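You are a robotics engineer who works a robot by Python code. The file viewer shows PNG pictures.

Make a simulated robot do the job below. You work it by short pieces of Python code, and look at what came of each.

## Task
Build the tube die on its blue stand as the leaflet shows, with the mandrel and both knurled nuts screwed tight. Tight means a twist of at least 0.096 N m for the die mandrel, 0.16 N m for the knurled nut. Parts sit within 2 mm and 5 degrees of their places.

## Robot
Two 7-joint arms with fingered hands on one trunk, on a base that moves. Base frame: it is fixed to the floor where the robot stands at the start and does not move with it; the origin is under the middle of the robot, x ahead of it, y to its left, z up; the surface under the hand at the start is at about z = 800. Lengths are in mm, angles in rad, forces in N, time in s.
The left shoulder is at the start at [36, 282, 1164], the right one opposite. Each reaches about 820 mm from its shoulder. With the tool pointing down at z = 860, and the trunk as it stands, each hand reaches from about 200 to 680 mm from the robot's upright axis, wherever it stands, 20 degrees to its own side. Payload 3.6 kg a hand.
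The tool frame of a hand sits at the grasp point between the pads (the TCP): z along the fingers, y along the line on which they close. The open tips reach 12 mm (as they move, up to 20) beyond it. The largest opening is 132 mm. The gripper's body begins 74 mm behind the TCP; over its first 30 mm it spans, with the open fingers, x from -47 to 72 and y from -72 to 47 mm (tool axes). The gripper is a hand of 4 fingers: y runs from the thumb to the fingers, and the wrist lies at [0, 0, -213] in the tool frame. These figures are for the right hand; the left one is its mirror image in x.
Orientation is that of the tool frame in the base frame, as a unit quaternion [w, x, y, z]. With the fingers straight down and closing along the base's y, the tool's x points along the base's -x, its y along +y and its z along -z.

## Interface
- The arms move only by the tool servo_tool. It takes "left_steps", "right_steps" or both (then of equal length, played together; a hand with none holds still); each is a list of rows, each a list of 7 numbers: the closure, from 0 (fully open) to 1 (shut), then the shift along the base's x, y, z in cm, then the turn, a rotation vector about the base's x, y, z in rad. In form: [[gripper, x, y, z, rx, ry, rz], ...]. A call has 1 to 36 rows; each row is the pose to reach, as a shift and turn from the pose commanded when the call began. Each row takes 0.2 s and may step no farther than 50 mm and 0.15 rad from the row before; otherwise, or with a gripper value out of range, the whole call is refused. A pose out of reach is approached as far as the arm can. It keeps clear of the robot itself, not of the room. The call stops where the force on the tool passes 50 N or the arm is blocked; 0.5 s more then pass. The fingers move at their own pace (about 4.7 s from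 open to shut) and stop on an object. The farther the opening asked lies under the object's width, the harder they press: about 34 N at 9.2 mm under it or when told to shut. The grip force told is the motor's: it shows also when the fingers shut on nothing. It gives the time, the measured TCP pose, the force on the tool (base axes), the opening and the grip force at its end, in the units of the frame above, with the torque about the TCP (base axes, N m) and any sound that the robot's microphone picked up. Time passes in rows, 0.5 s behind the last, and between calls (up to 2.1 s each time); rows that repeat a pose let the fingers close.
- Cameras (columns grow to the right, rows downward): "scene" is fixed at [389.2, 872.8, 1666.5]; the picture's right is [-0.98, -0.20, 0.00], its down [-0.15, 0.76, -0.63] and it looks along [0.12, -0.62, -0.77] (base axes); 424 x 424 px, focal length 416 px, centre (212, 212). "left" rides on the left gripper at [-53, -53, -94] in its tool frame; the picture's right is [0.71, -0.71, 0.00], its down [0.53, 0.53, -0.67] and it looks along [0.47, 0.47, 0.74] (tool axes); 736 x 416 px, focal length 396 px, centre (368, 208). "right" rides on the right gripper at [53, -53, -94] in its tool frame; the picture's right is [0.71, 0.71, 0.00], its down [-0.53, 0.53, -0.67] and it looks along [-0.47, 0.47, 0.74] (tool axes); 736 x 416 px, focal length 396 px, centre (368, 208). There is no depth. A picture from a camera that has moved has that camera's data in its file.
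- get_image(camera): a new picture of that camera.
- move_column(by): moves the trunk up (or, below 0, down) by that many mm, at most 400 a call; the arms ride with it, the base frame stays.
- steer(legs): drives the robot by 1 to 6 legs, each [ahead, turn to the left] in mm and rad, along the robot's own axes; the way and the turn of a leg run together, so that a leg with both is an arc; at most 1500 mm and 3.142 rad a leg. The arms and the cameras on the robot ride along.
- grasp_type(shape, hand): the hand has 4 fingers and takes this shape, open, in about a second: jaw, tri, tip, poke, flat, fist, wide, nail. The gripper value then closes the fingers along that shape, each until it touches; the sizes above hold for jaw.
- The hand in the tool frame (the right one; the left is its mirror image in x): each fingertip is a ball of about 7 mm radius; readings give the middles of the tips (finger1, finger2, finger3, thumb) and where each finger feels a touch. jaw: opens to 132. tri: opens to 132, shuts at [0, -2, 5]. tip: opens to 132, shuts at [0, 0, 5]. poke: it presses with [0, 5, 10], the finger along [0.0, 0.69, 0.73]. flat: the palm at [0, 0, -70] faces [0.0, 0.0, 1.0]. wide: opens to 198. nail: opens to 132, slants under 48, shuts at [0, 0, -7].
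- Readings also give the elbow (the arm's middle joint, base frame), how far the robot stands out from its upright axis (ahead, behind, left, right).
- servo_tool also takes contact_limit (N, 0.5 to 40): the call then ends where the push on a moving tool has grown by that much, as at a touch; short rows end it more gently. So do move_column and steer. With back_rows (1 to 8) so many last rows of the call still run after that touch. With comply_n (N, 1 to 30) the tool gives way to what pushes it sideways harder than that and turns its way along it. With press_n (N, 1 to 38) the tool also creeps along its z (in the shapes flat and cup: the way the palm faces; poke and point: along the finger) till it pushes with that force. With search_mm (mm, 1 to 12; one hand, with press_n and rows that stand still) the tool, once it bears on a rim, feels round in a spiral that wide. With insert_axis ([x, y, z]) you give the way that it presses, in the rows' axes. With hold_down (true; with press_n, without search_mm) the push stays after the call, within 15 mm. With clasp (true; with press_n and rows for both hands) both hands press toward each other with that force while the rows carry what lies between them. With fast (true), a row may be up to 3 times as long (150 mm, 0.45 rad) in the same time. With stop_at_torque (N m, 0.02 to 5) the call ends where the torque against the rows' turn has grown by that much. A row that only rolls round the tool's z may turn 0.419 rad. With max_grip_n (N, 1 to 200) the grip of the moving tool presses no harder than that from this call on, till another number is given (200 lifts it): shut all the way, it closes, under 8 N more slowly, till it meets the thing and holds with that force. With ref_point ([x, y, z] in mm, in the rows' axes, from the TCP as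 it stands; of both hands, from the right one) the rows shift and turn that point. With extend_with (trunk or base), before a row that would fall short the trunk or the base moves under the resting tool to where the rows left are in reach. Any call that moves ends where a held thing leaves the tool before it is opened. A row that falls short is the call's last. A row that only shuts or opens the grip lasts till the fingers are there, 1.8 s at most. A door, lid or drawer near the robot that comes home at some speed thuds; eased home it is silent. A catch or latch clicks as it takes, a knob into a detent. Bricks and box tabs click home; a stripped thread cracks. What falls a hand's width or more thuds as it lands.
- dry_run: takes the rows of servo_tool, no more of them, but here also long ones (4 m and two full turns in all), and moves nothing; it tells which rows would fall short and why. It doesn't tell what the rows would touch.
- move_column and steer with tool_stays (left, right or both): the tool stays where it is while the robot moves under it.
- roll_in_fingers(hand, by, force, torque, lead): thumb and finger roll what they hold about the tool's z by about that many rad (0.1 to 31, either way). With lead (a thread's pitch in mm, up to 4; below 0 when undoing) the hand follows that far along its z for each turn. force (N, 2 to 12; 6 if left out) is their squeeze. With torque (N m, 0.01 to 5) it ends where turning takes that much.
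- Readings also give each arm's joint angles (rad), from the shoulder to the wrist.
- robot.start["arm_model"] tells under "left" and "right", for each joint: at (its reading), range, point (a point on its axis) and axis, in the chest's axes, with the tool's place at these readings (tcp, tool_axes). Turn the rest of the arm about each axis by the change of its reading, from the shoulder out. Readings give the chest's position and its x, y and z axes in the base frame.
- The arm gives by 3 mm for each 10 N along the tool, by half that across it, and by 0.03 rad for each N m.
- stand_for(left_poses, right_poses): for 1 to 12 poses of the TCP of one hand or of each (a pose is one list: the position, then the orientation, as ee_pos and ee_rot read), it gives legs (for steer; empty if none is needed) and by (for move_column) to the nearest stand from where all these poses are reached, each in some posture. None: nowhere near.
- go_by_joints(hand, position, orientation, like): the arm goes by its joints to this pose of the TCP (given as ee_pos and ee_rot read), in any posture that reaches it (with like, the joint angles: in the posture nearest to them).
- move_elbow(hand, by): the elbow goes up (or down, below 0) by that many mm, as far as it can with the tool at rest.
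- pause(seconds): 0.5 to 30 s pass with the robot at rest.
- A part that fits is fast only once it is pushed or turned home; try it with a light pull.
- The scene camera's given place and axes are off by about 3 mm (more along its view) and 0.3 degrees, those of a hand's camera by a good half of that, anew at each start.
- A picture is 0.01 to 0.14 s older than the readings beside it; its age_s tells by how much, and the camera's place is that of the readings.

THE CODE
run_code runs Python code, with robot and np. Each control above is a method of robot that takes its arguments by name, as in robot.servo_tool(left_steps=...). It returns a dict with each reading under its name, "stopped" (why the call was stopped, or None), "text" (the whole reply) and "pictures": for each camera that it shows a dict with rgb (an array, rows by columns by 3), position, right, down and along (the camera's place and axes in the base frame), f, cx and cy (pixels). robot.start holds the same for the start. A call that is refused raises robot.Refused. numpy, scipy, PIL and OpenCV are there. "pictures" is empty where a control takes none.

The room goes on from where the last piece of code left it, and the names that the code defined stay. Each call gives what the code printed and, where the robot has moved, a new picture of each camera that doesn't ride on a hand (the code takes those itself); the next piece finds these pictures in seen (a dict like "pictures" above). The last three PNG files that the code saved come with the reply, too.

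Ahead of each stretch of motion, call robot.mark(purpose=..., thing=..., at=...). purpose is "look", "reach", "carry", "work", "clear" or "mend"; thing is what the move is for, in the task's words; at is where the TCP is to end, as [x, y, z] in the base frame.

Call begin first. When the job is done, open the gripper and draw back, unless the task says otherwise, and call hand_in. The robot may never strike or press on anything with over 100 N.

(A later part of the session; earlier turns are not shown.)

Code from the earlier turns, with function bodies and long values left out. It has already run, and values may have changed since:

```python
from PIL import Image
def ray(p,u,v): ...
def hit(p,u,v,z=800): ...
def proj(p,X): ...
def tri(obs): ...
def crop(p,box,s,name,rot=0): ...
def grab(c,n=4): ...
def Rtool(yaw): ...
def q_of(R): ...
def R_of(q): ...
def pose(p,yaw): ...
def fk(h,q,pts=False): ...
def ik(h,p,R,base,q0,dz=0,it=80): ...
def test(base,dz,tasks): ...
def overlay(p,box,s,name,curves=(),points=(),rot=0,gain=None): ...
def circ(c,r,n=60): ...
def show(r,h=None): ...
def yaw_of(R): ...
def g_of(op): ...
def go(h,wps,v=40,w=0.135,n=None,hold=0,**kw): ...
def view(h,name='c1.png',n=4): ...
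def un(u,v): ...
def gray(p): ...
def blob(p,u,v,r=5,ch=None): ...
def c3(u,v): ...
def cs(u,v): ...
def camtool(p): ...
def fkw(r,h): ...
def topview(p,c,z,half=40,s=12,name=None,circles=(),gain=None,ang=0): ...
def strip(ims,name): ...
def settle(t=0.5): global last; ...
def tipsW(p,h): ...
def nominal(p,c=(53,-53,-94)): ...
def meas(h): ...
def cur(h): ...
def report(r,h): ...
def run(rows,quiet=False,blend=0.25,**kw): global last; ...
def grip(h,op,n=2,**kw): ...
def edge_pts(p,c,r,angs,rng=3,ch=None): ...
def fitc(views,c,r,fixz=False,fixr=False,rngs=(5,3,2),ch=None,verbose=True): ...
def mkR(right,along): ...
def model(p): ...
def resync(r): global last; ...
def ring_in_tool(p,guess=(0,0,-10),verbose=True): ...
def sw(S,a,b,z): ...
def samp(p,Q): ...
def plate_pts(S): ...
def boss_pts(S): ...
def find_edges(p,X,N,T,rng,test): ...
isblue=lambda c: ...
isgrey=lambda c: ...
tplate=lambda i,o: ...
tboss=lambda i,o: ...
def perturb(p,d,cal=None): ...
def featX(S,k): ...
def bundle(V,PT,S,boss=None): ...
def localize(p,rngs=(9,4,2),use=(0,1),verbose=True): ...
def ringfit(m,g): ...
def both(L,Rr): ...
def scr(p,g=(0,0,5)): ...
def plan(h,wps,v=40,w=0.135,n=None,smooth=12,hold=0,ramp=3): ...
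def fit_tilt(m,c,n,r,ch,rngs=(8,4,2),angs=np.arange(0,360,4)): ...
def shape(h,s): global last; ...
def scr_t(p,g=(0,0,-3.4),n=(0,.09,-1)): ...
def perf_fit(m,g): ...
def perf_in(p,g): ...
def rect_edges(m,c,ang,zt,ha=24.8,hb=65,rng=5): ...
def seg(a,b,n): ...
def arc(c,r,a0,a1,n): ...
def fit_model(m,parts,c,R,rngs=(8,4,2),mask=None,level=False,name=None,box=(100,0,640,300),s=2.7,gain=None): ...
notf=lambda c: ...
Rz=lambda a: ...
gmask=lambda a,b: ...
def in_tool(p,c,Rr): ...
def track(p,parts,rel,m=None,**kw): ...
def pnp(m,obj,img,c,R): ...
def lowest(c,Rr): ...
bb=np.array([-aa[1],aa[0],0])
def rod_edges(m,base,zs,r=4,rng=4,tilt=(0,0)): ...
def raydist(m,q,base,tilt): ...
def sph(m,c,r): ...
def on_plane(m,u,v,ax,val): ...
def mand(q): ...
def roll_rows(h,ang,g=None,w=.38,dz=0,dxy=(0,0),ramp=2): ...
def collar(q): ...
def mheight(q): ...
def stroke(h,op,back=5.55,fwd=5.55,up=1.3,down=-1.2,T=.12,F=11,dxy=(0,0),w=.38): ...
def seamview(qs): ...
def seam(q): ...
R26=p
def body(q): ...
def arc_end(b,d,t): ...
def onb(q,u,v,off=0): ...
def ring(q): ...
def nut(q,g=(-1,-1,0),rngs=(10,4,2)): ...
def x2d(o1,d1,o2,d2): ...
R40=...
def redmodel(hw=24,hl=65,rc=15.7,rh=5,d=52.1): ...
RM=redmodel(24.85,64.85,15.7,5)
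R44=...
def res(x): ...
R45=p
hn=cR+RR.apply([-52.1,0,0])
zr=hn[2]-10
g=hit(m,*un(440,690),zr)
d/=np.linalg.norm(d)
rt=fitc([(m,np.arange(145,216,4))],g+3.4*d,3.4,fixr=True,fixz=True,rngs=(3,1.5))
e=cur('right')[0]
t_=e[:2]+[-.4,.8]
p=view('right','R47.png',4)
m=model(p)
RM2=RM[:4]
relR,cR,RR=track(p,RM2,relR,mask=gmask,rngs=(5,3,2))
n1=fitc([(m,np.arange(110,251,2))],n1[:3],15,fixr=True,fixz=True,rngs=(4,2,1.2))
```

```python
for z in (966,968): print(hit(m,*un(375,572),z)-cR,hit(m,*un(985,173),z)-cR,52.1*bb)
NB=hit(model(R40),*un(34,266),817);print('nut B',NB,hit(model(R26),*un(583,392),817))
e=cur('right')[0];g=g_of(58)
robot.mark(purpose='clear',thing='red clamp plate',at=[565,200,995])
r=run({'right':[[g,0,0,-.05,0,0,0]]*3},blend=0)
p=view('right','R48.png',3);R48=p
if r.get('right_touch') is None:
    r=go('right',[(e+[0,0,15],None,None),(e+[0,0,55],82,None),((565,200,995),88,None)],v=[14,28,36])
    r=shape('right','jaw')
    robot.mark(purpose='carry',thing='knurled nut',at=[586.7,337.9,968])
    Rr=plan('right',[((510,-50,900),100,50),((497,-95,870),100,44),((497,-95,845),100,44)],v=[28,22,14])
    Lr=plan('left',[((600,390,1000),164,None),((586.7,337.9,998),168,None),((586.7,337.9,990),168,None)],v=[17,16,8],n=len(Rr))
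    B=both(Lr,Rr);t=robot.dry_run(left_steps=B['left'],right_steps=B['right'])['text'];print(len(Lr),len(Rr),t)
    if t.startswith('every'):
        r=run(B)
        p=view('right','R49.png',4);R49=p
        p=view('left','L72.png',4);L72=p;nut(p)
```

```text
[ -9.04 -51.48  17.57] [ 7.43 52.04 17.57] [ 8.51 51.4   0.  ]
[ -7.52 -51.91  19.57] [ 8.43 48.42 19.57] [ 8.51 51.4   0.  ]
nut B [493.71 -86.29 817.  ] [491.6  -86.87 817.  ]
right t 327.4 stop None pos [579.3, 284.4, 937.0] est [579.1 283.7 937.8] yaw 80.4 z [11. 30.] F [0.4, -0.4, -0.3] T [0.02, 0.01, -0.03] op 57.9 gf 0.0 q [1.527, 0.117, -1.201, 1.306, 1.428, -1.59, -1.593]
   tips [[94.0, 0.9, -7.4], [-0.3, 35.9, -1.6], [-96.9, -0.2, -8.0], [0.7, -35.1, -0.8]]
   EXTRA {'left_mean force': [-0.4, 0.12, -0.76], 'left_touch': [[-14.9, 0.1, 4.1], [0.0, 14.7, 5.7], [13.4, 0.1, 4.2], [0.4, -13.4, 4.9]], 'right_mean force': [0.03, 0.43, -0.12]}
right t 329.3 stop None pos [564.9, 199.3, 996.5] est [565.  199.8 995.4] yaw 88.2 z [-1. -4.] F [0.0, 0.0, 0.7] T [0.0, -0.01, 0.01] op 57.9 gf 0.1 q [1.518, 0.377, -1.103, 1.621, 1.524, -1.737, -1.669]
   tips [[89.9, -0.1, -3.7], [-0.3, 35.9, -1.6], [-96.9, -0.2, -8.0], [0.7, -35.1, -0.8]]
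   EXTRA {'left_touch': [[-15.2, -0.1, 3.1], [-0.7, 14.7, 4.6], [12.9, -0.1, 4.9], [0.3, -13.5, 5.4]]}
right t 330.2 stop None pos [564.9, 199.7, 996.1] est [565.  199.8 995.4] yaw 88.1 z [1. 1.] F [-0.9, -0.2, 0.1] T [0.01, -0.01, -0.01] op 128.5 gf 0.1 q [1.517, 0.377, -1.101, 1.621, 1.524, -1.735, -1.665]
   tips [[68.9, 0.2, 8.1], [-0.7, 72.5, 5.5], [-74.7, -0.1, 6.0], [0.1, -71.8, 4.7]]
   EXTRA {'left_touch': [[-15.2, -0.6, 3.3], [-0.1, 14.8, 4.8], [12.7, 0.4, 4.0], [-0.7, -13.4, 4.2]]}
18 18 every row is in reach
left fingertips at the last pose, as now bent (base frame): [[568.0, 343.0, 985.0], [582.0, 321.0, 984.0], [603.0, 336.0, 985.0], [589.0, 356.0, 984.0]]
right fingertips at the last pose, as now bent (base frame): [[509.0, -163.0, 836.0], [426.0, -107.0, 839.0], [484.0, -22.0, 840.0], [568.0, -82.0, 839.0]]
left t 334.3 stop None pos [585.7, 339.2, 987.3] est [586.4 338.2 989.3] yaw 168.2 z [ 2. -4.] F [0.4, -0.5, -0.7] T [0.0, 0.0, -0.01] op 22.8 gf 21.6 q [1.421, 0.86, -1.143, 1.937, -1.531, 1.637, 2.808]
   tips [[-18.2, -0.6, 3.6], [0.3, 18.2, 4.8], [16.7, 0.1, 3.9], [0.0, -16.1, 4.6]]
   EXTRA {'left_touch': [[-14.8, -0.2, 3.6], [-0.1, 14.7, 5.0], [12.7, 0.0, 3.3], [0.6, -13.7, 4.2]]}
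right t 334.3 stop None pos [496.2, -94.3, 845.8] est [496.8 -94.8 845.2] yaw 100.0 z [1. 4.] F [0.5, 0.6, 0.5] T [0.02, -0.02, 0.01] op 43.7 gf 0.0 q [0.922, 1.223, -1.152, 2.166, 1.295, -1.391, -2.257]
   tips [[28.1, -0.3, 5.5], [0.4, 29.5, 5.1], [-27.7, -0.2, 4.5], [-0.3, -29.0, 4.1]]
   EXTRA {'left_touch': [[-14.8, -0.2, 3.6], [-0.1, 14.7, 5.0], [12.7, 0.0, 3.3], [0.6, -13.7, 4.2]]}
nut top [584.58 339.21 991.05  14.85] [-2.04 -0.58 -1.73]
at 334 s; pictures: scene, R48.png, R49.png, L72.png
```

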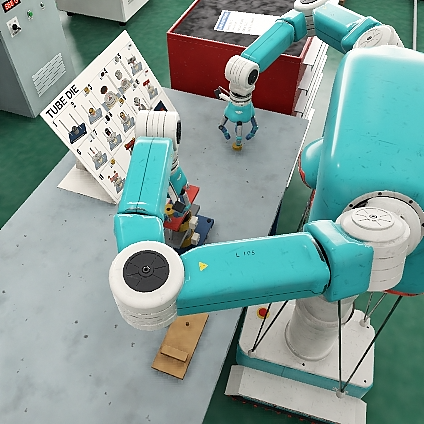

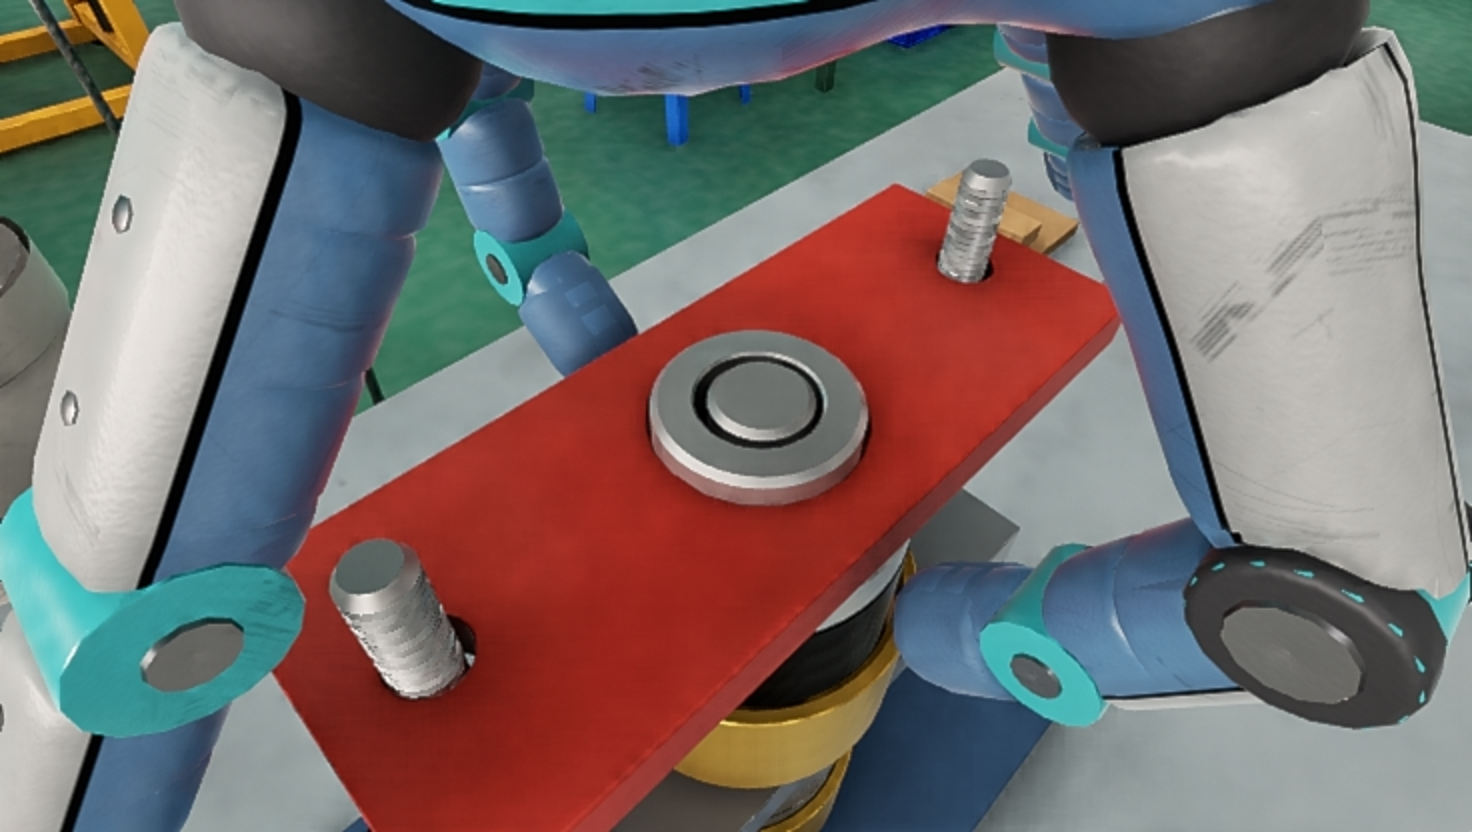

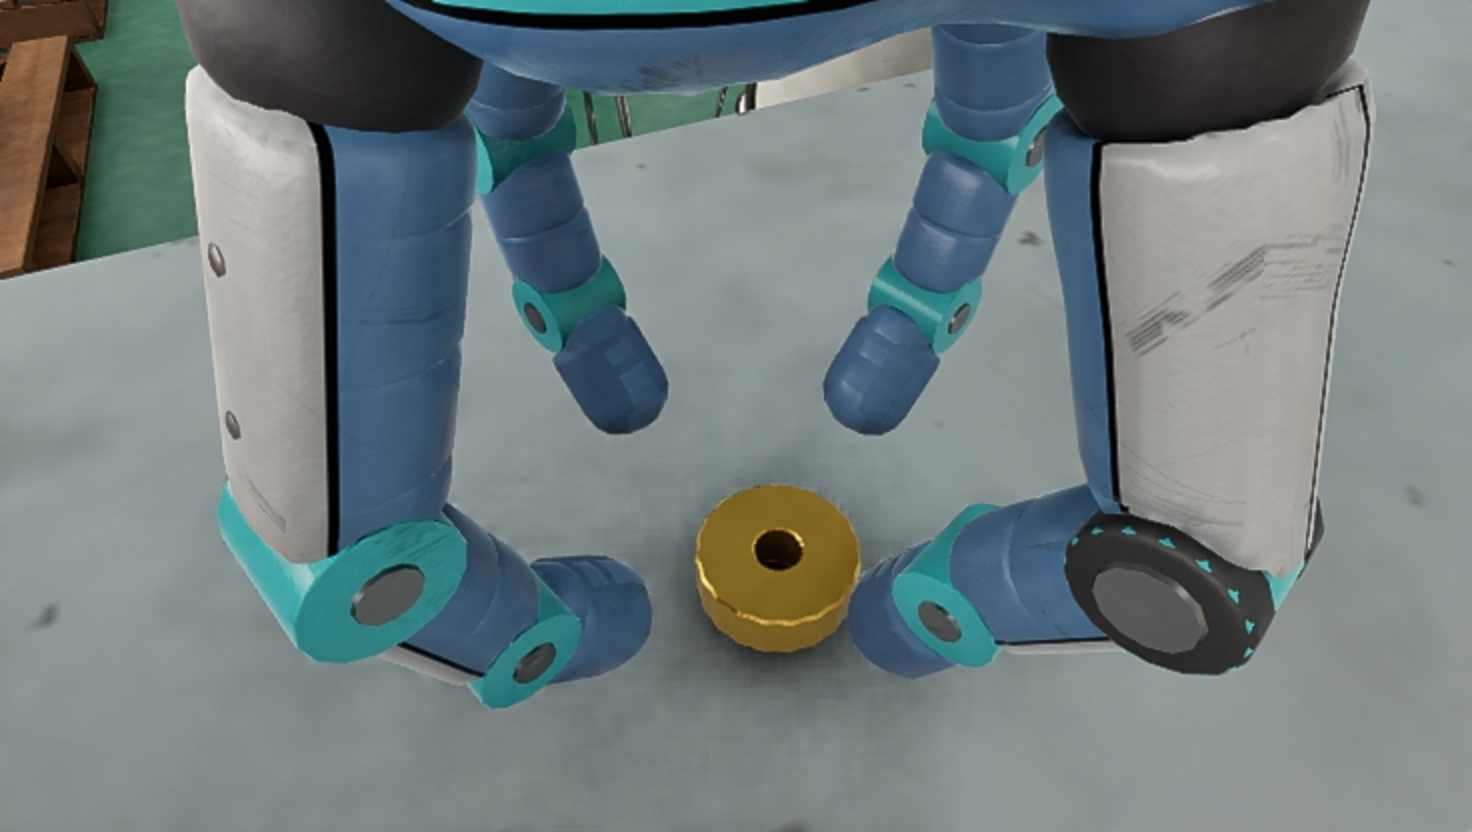

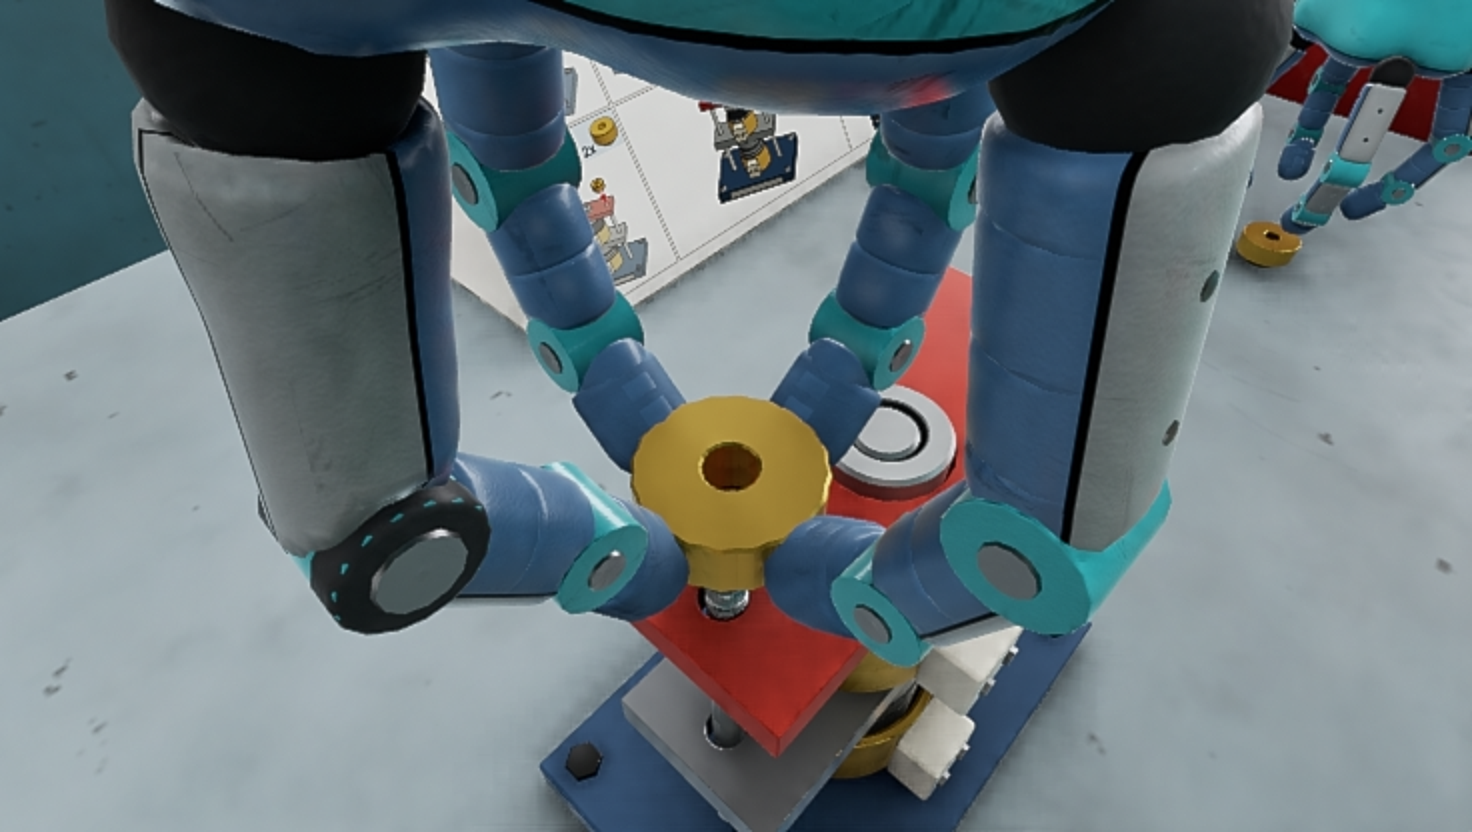

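```python
m=model(L72)
RM3=[seg((65,-22,0),(65,23,0),24),seg((30,24.85,0),(63,24.85,0),20),arc((52.1,0,0),5,-50,130,16),arc((0,0,3),15,60,250,30),seg((-65,-24,0),(-65,-15,0),5)]
cL,RL=fit_model(m,RM3,[578,287.5,948],Rz(80.5),rngs=(6,3,2),level=True,name='o.png',box=(230,20,450,240),s=5)
a=nut(L72)
hn=fitc([(m,None)],a[:3],4.4,fixz=True,rngs=(3,1.5))
nb=fitc([(m,np.arange(-20,21,3))],a[:3]-[0,0,11.5],14.85,fixr=True,fixz=True,rngs=(3,1.5))
hl=cL+RL.apply([52.1,0,0]);print('hole',hl)
overlay(m,(350,95,400,135),24,'a.png',[circ(hl,5),circ(hl,4),circ(hl+[0,0,5],4)],rot=180,gain=.7)
b=nut(R49,(-5,1,28),rngs=(14,6,2))
```

```text
model [578.01 287.83 950.5 ] ang 82.60 normal(deg) [ 0. -0.] med 0.35 n 65
nut top [584.58 339.21 991.05  14.85] [-2.04 -0.58 -1.73]
fit [584.81 338.82 991.05   4.63] med 0.2 n 109
fit [584.87 338.59 979.55  14.85] med 0.35 n 12
hole [584.72 339.5  950.5 ]
nut top [498.75 -89.06 816.49  14.85] [-5.31 -2.91 28.72]
at 334 s; pictures: o.png, a.png
```

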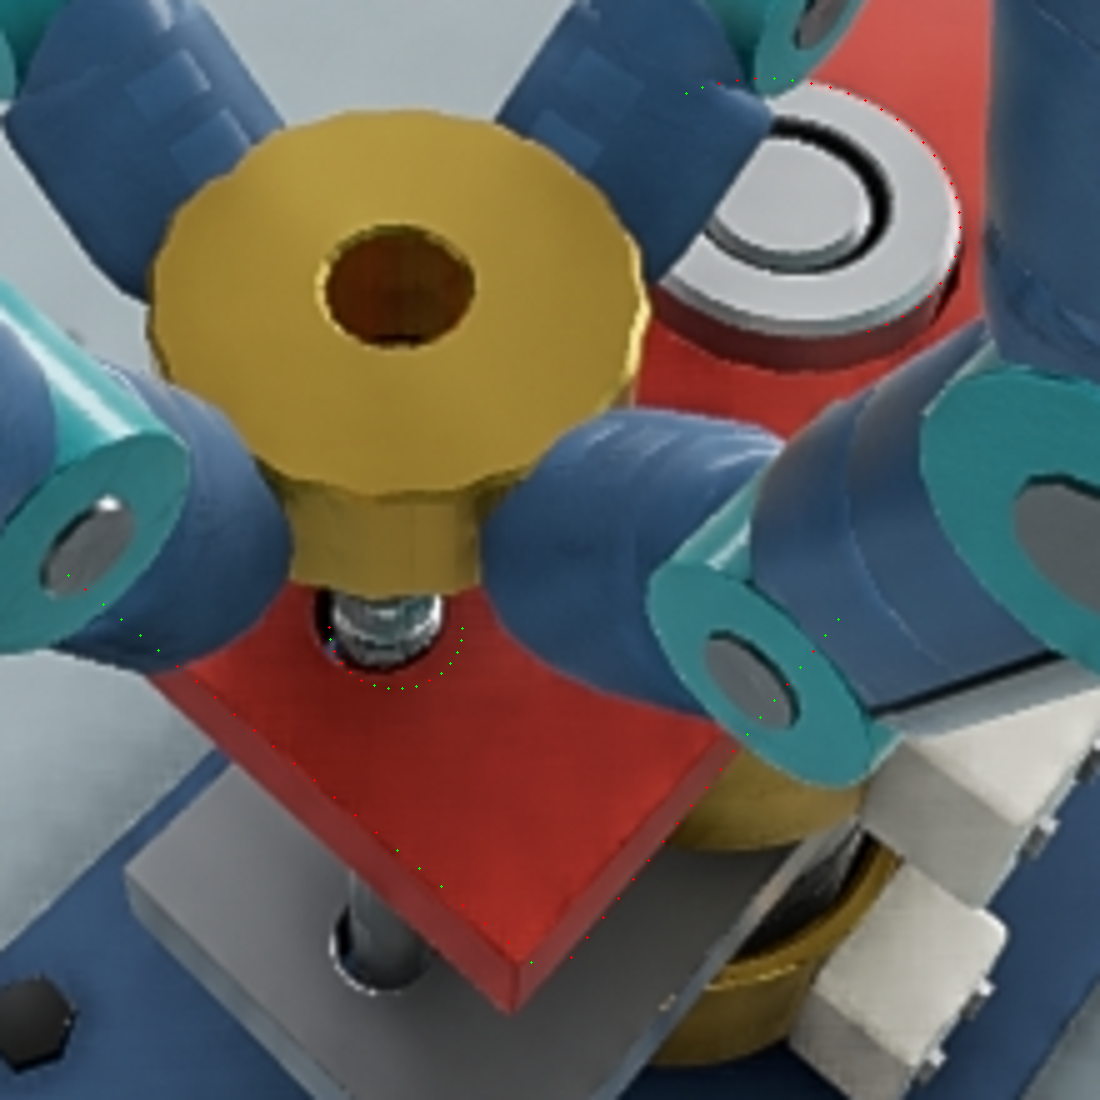

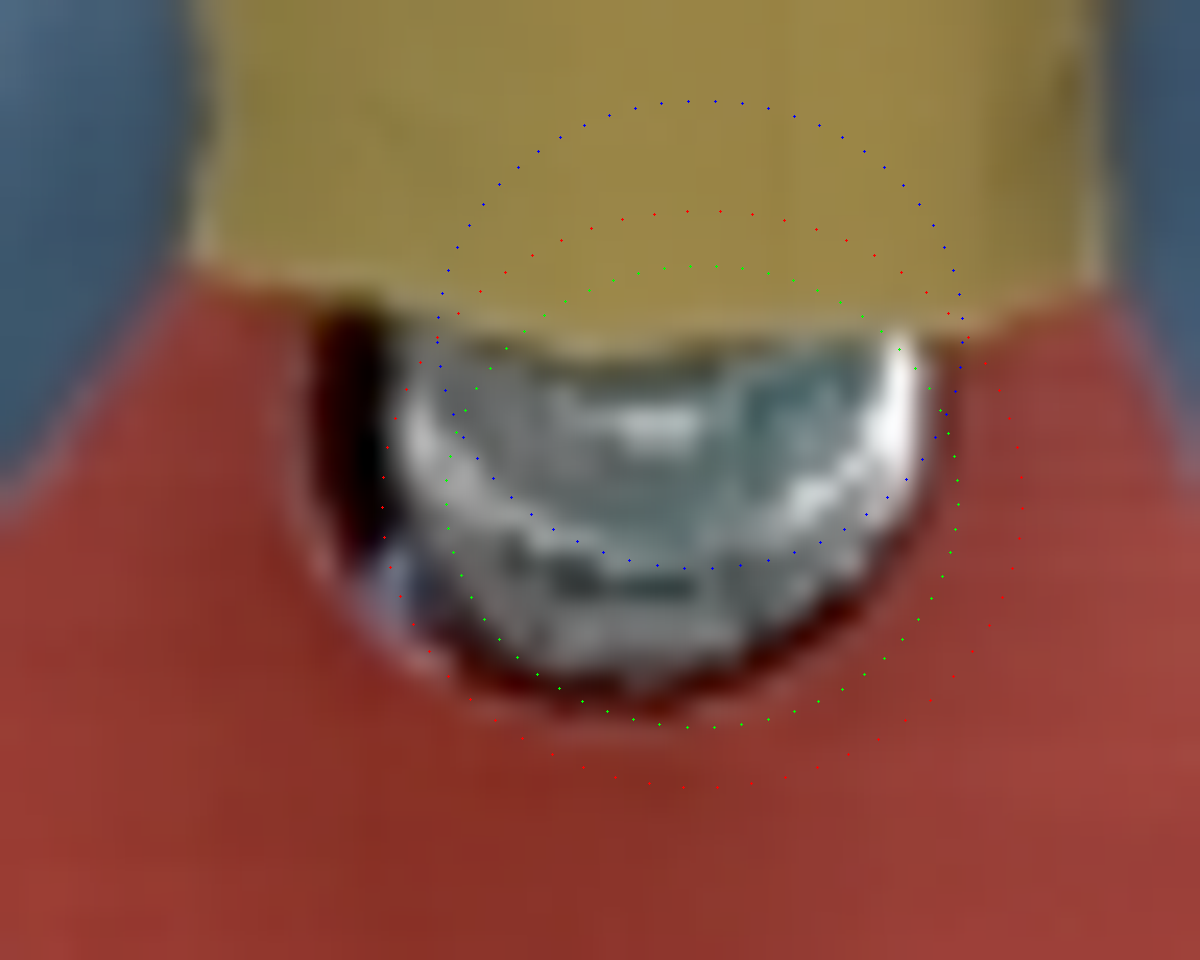

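```python
for z in (947,948.5,950,951.5):
    h_=hit(m,374.1,117.4,z);c_=hit(m,346,48,z);n_=fitc([(m,np.r_[np.arange(75,190,4),np.arange(-40,30,4)])],hit(m,450-800/5,240-205/5,z+3),15,fixz=True,rngs=(3,1.5),verbose=False)
    print(z,h_.round(2),n_.round(2),np.linalg.norm(h_[:2]-n_[:2]).round(2),np.linalg.norm(h_-c_).round(2),np.linalg.norm(c_[:2]-n_[:2]).round(2),'rod',hit(m,400-658/24,135-440/24,z).round(2))
print('grey hole',hit(m,450-380/5,240-943/5,883),'rod there',hit(m,450-388/5,240-945/5,883))
```

```text
947 [587.57 337.56 947.  ] [578.94 284.71 950.    15.34] 53.55 28.29 71.09 rod [586.91 337.5  947.  ]
948.5 [587.09 338.25 948.5 ] [578.55 286.   951.5   15.17] 52.95 27.98 70.28 rod [586.44 338.19 948.5 ]
950 [586.62 338.94 950.  ] [578.17 287.29 953.    15.01] 52.33 27.67 69.48 rod [585.96 338.88 950.  ]
951.5 [586.14 339.62 951.5 ] [577.79 288.58 954.5   14.86] 51.72 27.36 68.68 rod [585.49 339.57 951.5 ]
grey hole [587.32 339.15 883.  ] rod there [586.54 338.87 883.  ]
at 334 s; pictures: none, as the robot has not moved
```

```python
e=cur('left')[0];t_=e[:2]+[1.25,.1]
Lr=plan('left',[(np.r_[t_,985],None,None),(np.r_[t_,978],None,None),(np.r_[t_,964],None,None)],v=[1.2,1.8,2.5])
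tb_=(b[:3]-R49['ee'][1].apply([-.5,.2,0]))[:2]
Rr=plan('right',[(np.r_[tb_,830],None,42),(np.r_[tb_,816.3],None,40)],v=[9,8])
r=run(both(Lr,Rr),contact_limit=3)
p=view('right','R50.png',4);R50=p;nut(p,(-.5,.2,-1))
p=view('left','L73.png',4);L73=p;nut(p)
```

```text
left t 337.2 stop stopped in row 11 (left hand): the force on the tool changed by as much as was asked; the commanded pose now lies on the row's line, as far along as the tool got pos [587.3, 339.4, 979.2] est [587.6 338.6 979.2] yaw 168.2 z [ 2. -4.] F [0.7, 0.0, -0.5] T [-0.01, 0.01, 0.03] op 23.1 gf 22.3 q [1.407, 0.855, -1.154, 1.934, -1.55, 1.625, 2.805]
   tips [[-18.2, -0.6, 3.6], [0.3, 18.2, 4.8], [16.7, 0.1, 3.9], [0.0, -16.1, 4.6]]
   EXTRA {'left_touch': [[-15.2, 0.8, 3.8], [-0.5, 15.5, 5.4], [12.8, -0.4, 3.8], [-0.1, -12.5, 4.9]], 'stopped in row 11 (left hand)': "the force on the tool changed by as much as was asked; the commanded pose now lies on the row's line, as far along as the tool got"}
right t 337.2 stop stopped in row 11 (left hand): the force on the tool changed by as much as was asked; the commanded pose now lies on the row's line, as far along as the tool got pos [498.5, -90.4, 816.5] est [498.9 -89.7 816.5] yaw 100.0 z [1. 4.] F [-0.6, -0.7, 0.6] T [-0.02, 0.01, 0.01] op 40.4 gf 0.1 q [0.885, 1.171, -1.187, 2.117, 1.227, -1.358, -2.257]
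   tips [[26.9, -0.6, 5.0], [0.2, 27.0, 4.7], [-27.1, -0.3, 5.3], [-0.2, -27.2, 4.8]]
   EXTRA {'left_touch': [[-15.2, 0.8, 3.8], [-0.5, 15.5, 5.4], [12.8, -0.4, 3.8], [-0.1, -12.5, 4.9]], 'stopped in row 11 (left hand)': "the force on the tool changed by as much as was asked; the commanded pose now lies on the row's line, as far along as the tool got"}
nut top [499.07 -88.71 817.41  14.85] [-0.99 -0.35 -0.91]
nut top [585.81 339.46 980.88  14.85] [-1.93 -0.48 -1.68]
at 337 s; pictures: scene, R50.png, L73.png
```

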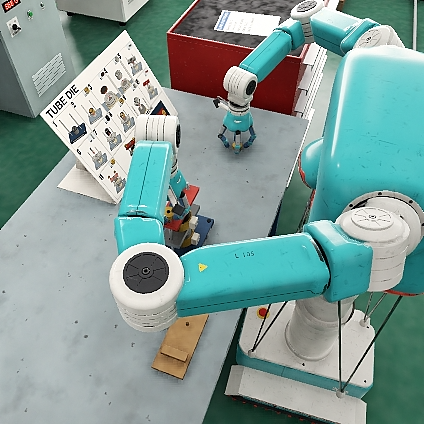

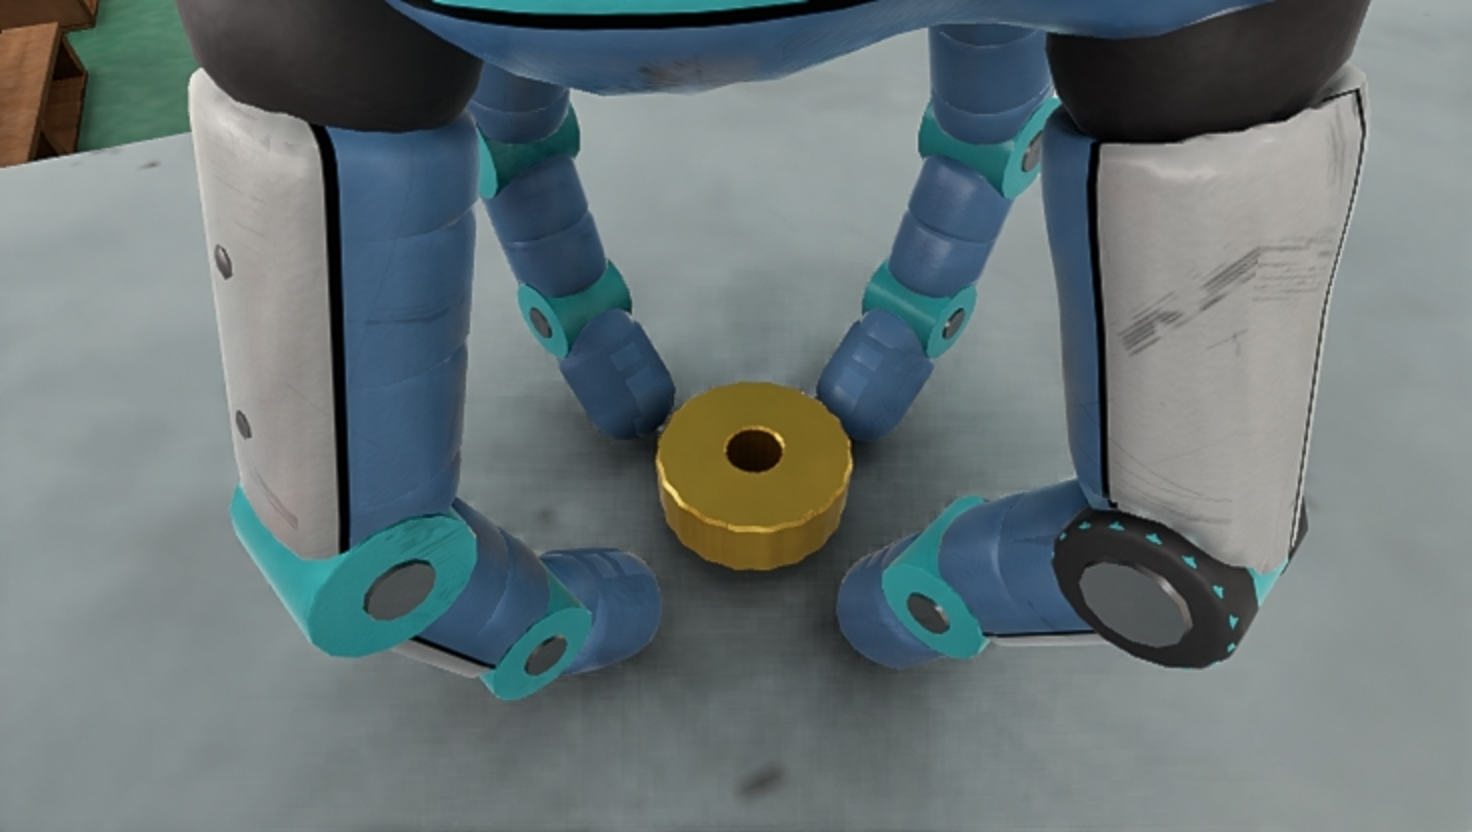

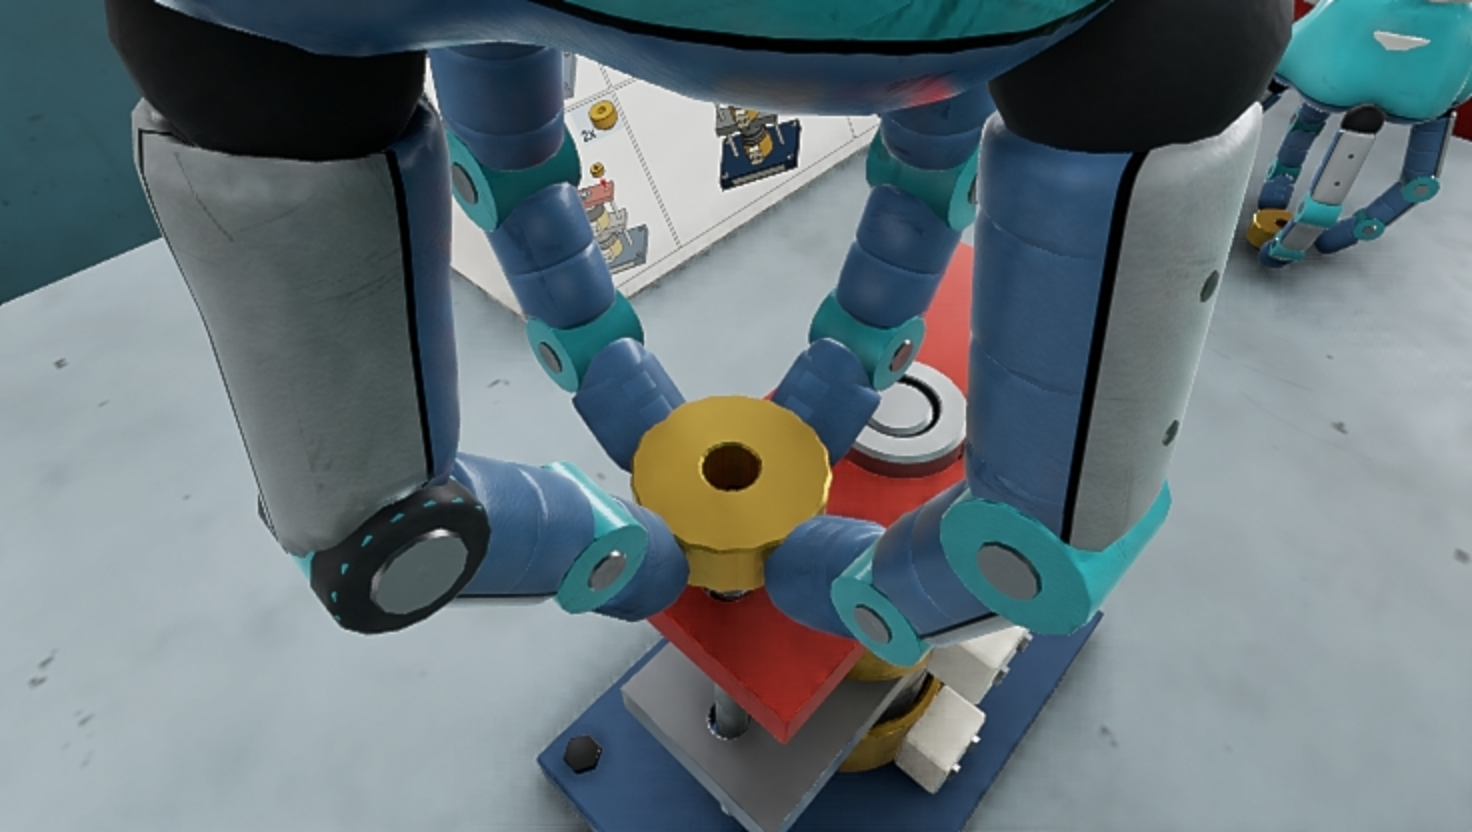

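```python
def neck(q,g,z):
    m=model(q);return fitc([(m,np.r_[np.arange(70,175,4),np.arange(-30,30,4)])],hit(m,*un(*g),z),15.02,fixr=True,rngs=(4,1.5))
neck(L72,(892,434),953);neck(L73,(903,411),953)
m=model(L73)
ims=[Image.fromarray((255*(q['rgb']/255.)**.7).astype(np.uint8)).crop((320,30,420,140)).resize((700,770),Image.BICUBIC).rotate(180) for q in (L72,L73)]
W=Image.new('RGB',(1400,770));W.paste(ims[0],(0,0));W.paste(ims[1],(700,0));W.save('a.png')
overlay(m,(350,100,400,140),24,'b.png',[circ([586.7,338.8,949.7],5),circ([586.0,338.75,949.7],4)],rot=180,gain=.7)
crop(R44,(0,370,70,416),14,'c.png',180)
```

```text
fit [579.87 278.19 943.47  15.02] med 0.2 n 38
fit [578.17 288.15 952.19  15.02] med 0.13 n 37
at 337 s; pictures: a.png, b.png, c.png
```

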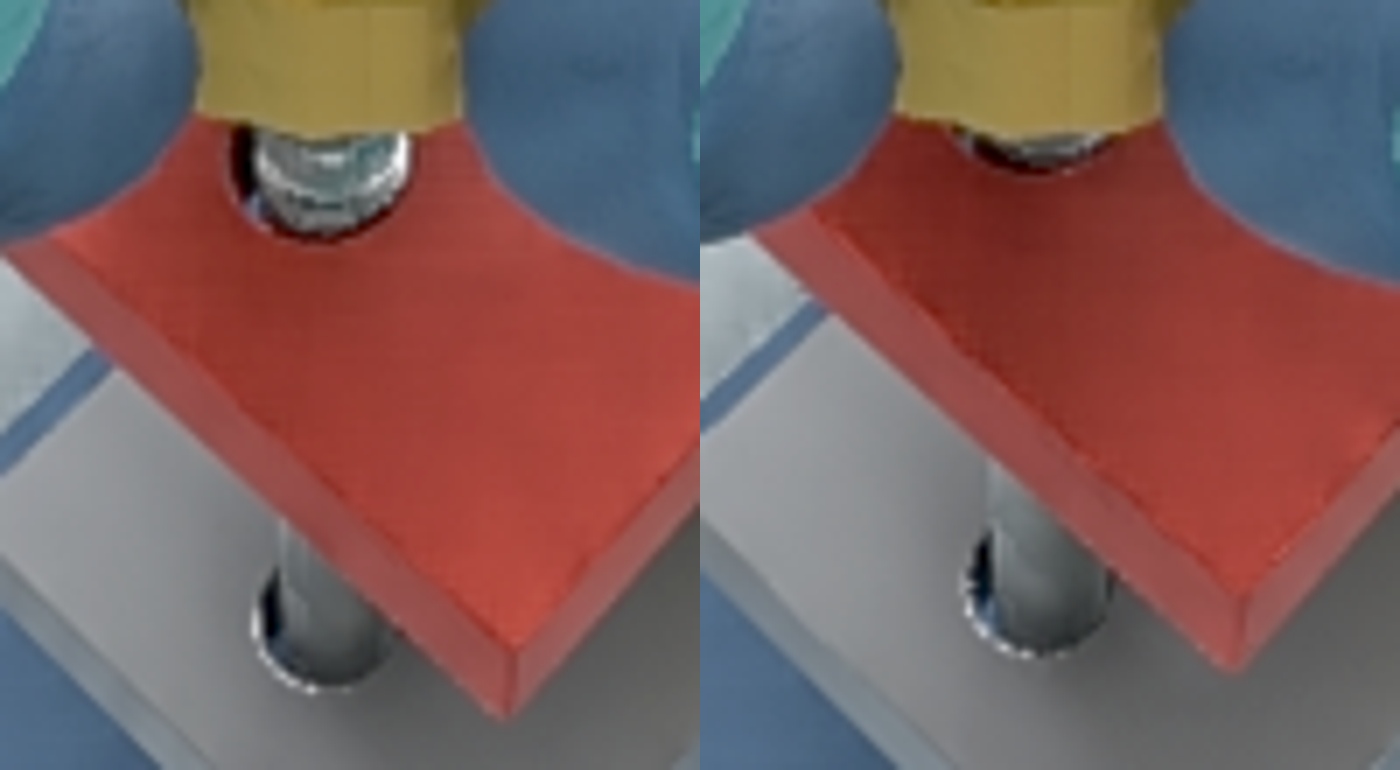

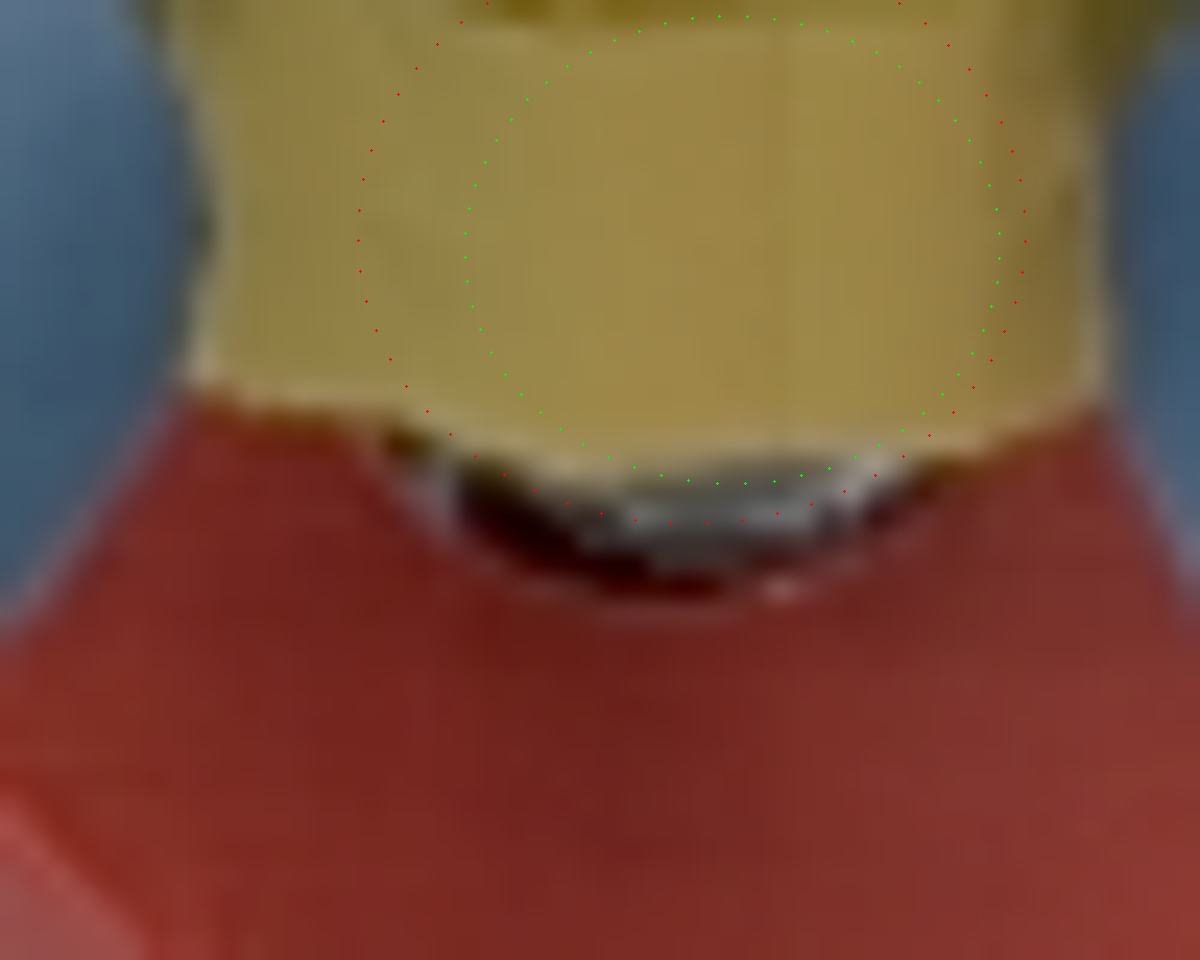

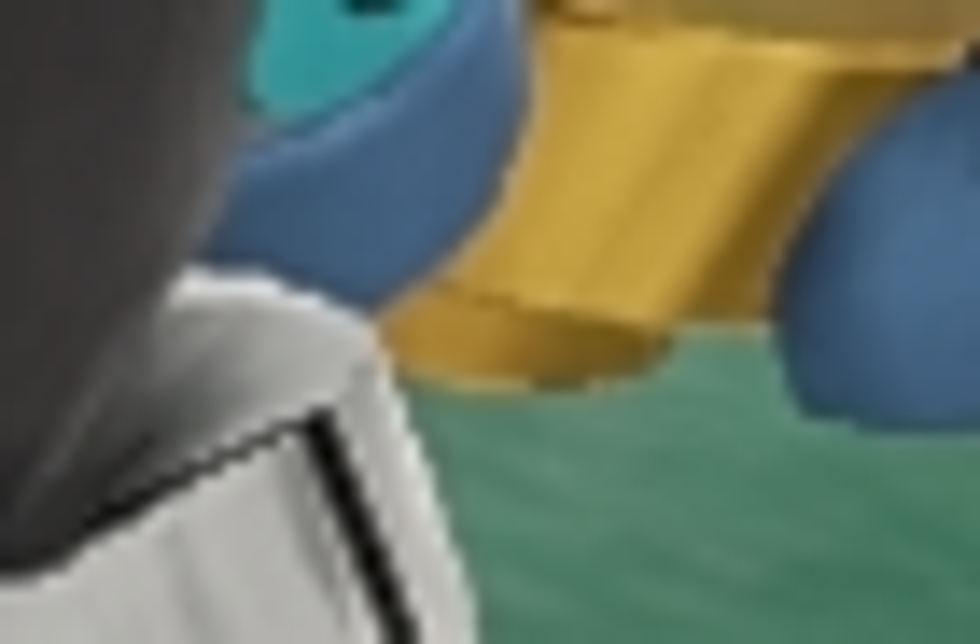

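```python
r=run({'left':[[1,0,.06,0,0,0,0]],'right':[[1,0,0,0,0,0,0]]},blend=0,quiet=True,max_grip_n=22)
robot.mark(purpose='work',thing='knurled nut',at=[587.5,339,965])
r=run({'left':[[1,0,0,0,0,0,0]]*5},press_n=4)
report(r,'right')
p=view('left','L74.png',4);L74=p;nut(p)
```

```text
left t 340.2 stop None pos [587.5, 339.6, 978.7] est [587.6 339.3 978.7] yaw 168.2 z [ 3. -6.] F [0.5, -1.9, 4.1] T [-0.06, 0.01, 0.04] op 23.0 gf 21.9 q [1.403, 0.857, -1.152, 1.936, -1.552, 1.621, 2.803]
   tips [[-17.7, 0.0, 5.0], [0.3, 18.2, 4.8], [16.7, 0.1, 3.9], [0.0, -16.1, 4.6]]
   EXTRA {'left_mean force': [0.03, -2.3, 2.81], 'left_touch': [[-15.1, 0.1, 5.0], [0.0, 15.6, 4.9], [13.1, -0.3, 3.9], [0.2, -13.2, 4.8]], 'right_mean force': [-0.03, 0.05, 0.06], 'right_touch': [[11.5, 0.4, 3.7], [-0.7, 16.3, 4.5], [-18.4, 1.1, 5.2], [-1.3, -11.3, 4.2]]}
right t 340.2 stop None pos [498.4, -90.6, 816.3] est [498.9 -89.7 816.5] yaw 100.0 z [1. 4.] F [0.2, 0.2, 0.1] T [0.02, -0.01, 0.01] op 23.8 gf 21.6 q [0.885, 1.171, -1.187, 2.117, 1.225, -1.358, -2.257]
   tips [[14.3, -0.5, 3.9], [-0.7, 19.7, 5.4], [-21.3, -0.2, 5.0], [0.5, -14.5, 4.0]]
   EXTRA {'left_mean force': [0.03, -2.3, 2.81], 'left_touch': [[-15.1, 0.1, 5.0], [0.0, 15.6, 4.9], [13.1, -0.3, 3.9], [0.2, -13.2, 4.8]], 'right_mean force': [-0.03, 0.05, 0.06], 'right_touch': [[11.5, 0.4, 3.7], [-0.7, 16.3, 4.5], [-18.4, 1.1, 5.2], [-1.3, -11.3, 4.2]]}
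nut top [585.96 339.81 980.38  14.85] [-1.68 -0.17 -1.68]
at 340 s; pictures: scene, L74.png
```

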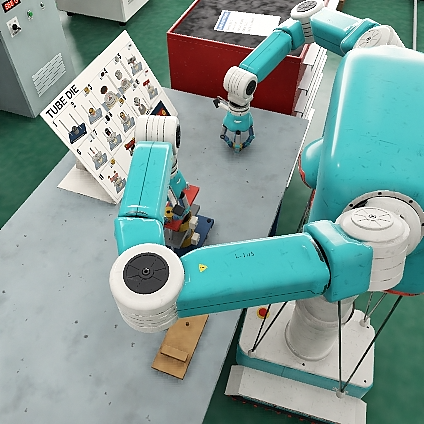

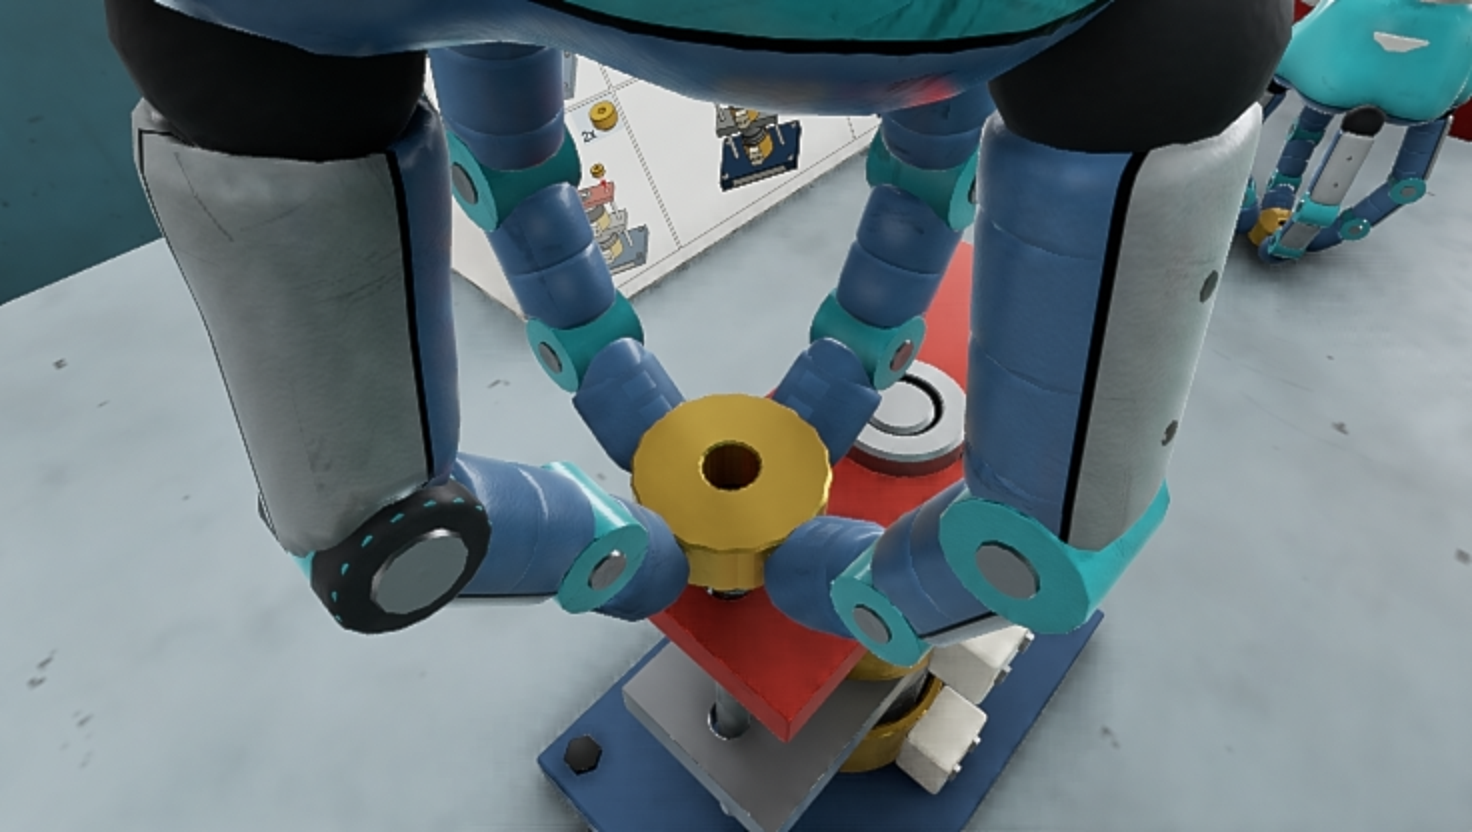

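```python
rows=roll_rows('left',-5.6,1,w=.38)
for row in rows: row[2]=-.05
r=run({'left':rows},press_n=3,stop_at_torque=.15,max_grip_n=14)
print(r["left joints allow a turn about the tool's z of"])
p=view('left','L75.png',4);L75=p;nut(p)
```

```text
left t 344.2 stop None pos [586.9, 338.4, 967.4] est [587.4 338.7 967.4] yaw -152.8 z [-1.  4.] F [-0.9, -2.2, 3.3] T [-0.01, 0.04, 0.04] op 22.6 gf 13.4 q [1.372, 0.834, -1.145, 1.927, -1.583, 1.635, -2.798]
   tips [[-18.7, -0.3, 4.8], [0.1, 18.1, 5.8], [16.7, 0.1, 3.9], [-0.7, -16.7, 4.5]]
   EXTRA {'left_touch': [[-15.2, -1.5, 5.0], [-1.2, 15.4, 6.0], [14.0, 0.5, 3.9], [1.0, -13.2, 5.1]], 'right_touch': [[10.9, 0.7, 4.0], [-0.9, 17.1, 5.2], [-17.6, 1.8, 4.6], [-1.0, -11.0, 3.5]]}
[0.175, -5.76]
nut top [585.15 338.32 969.18  14.85] [-2.18 -0.69 -1.78]
at 344 s; pictures: scene, L75.png
```

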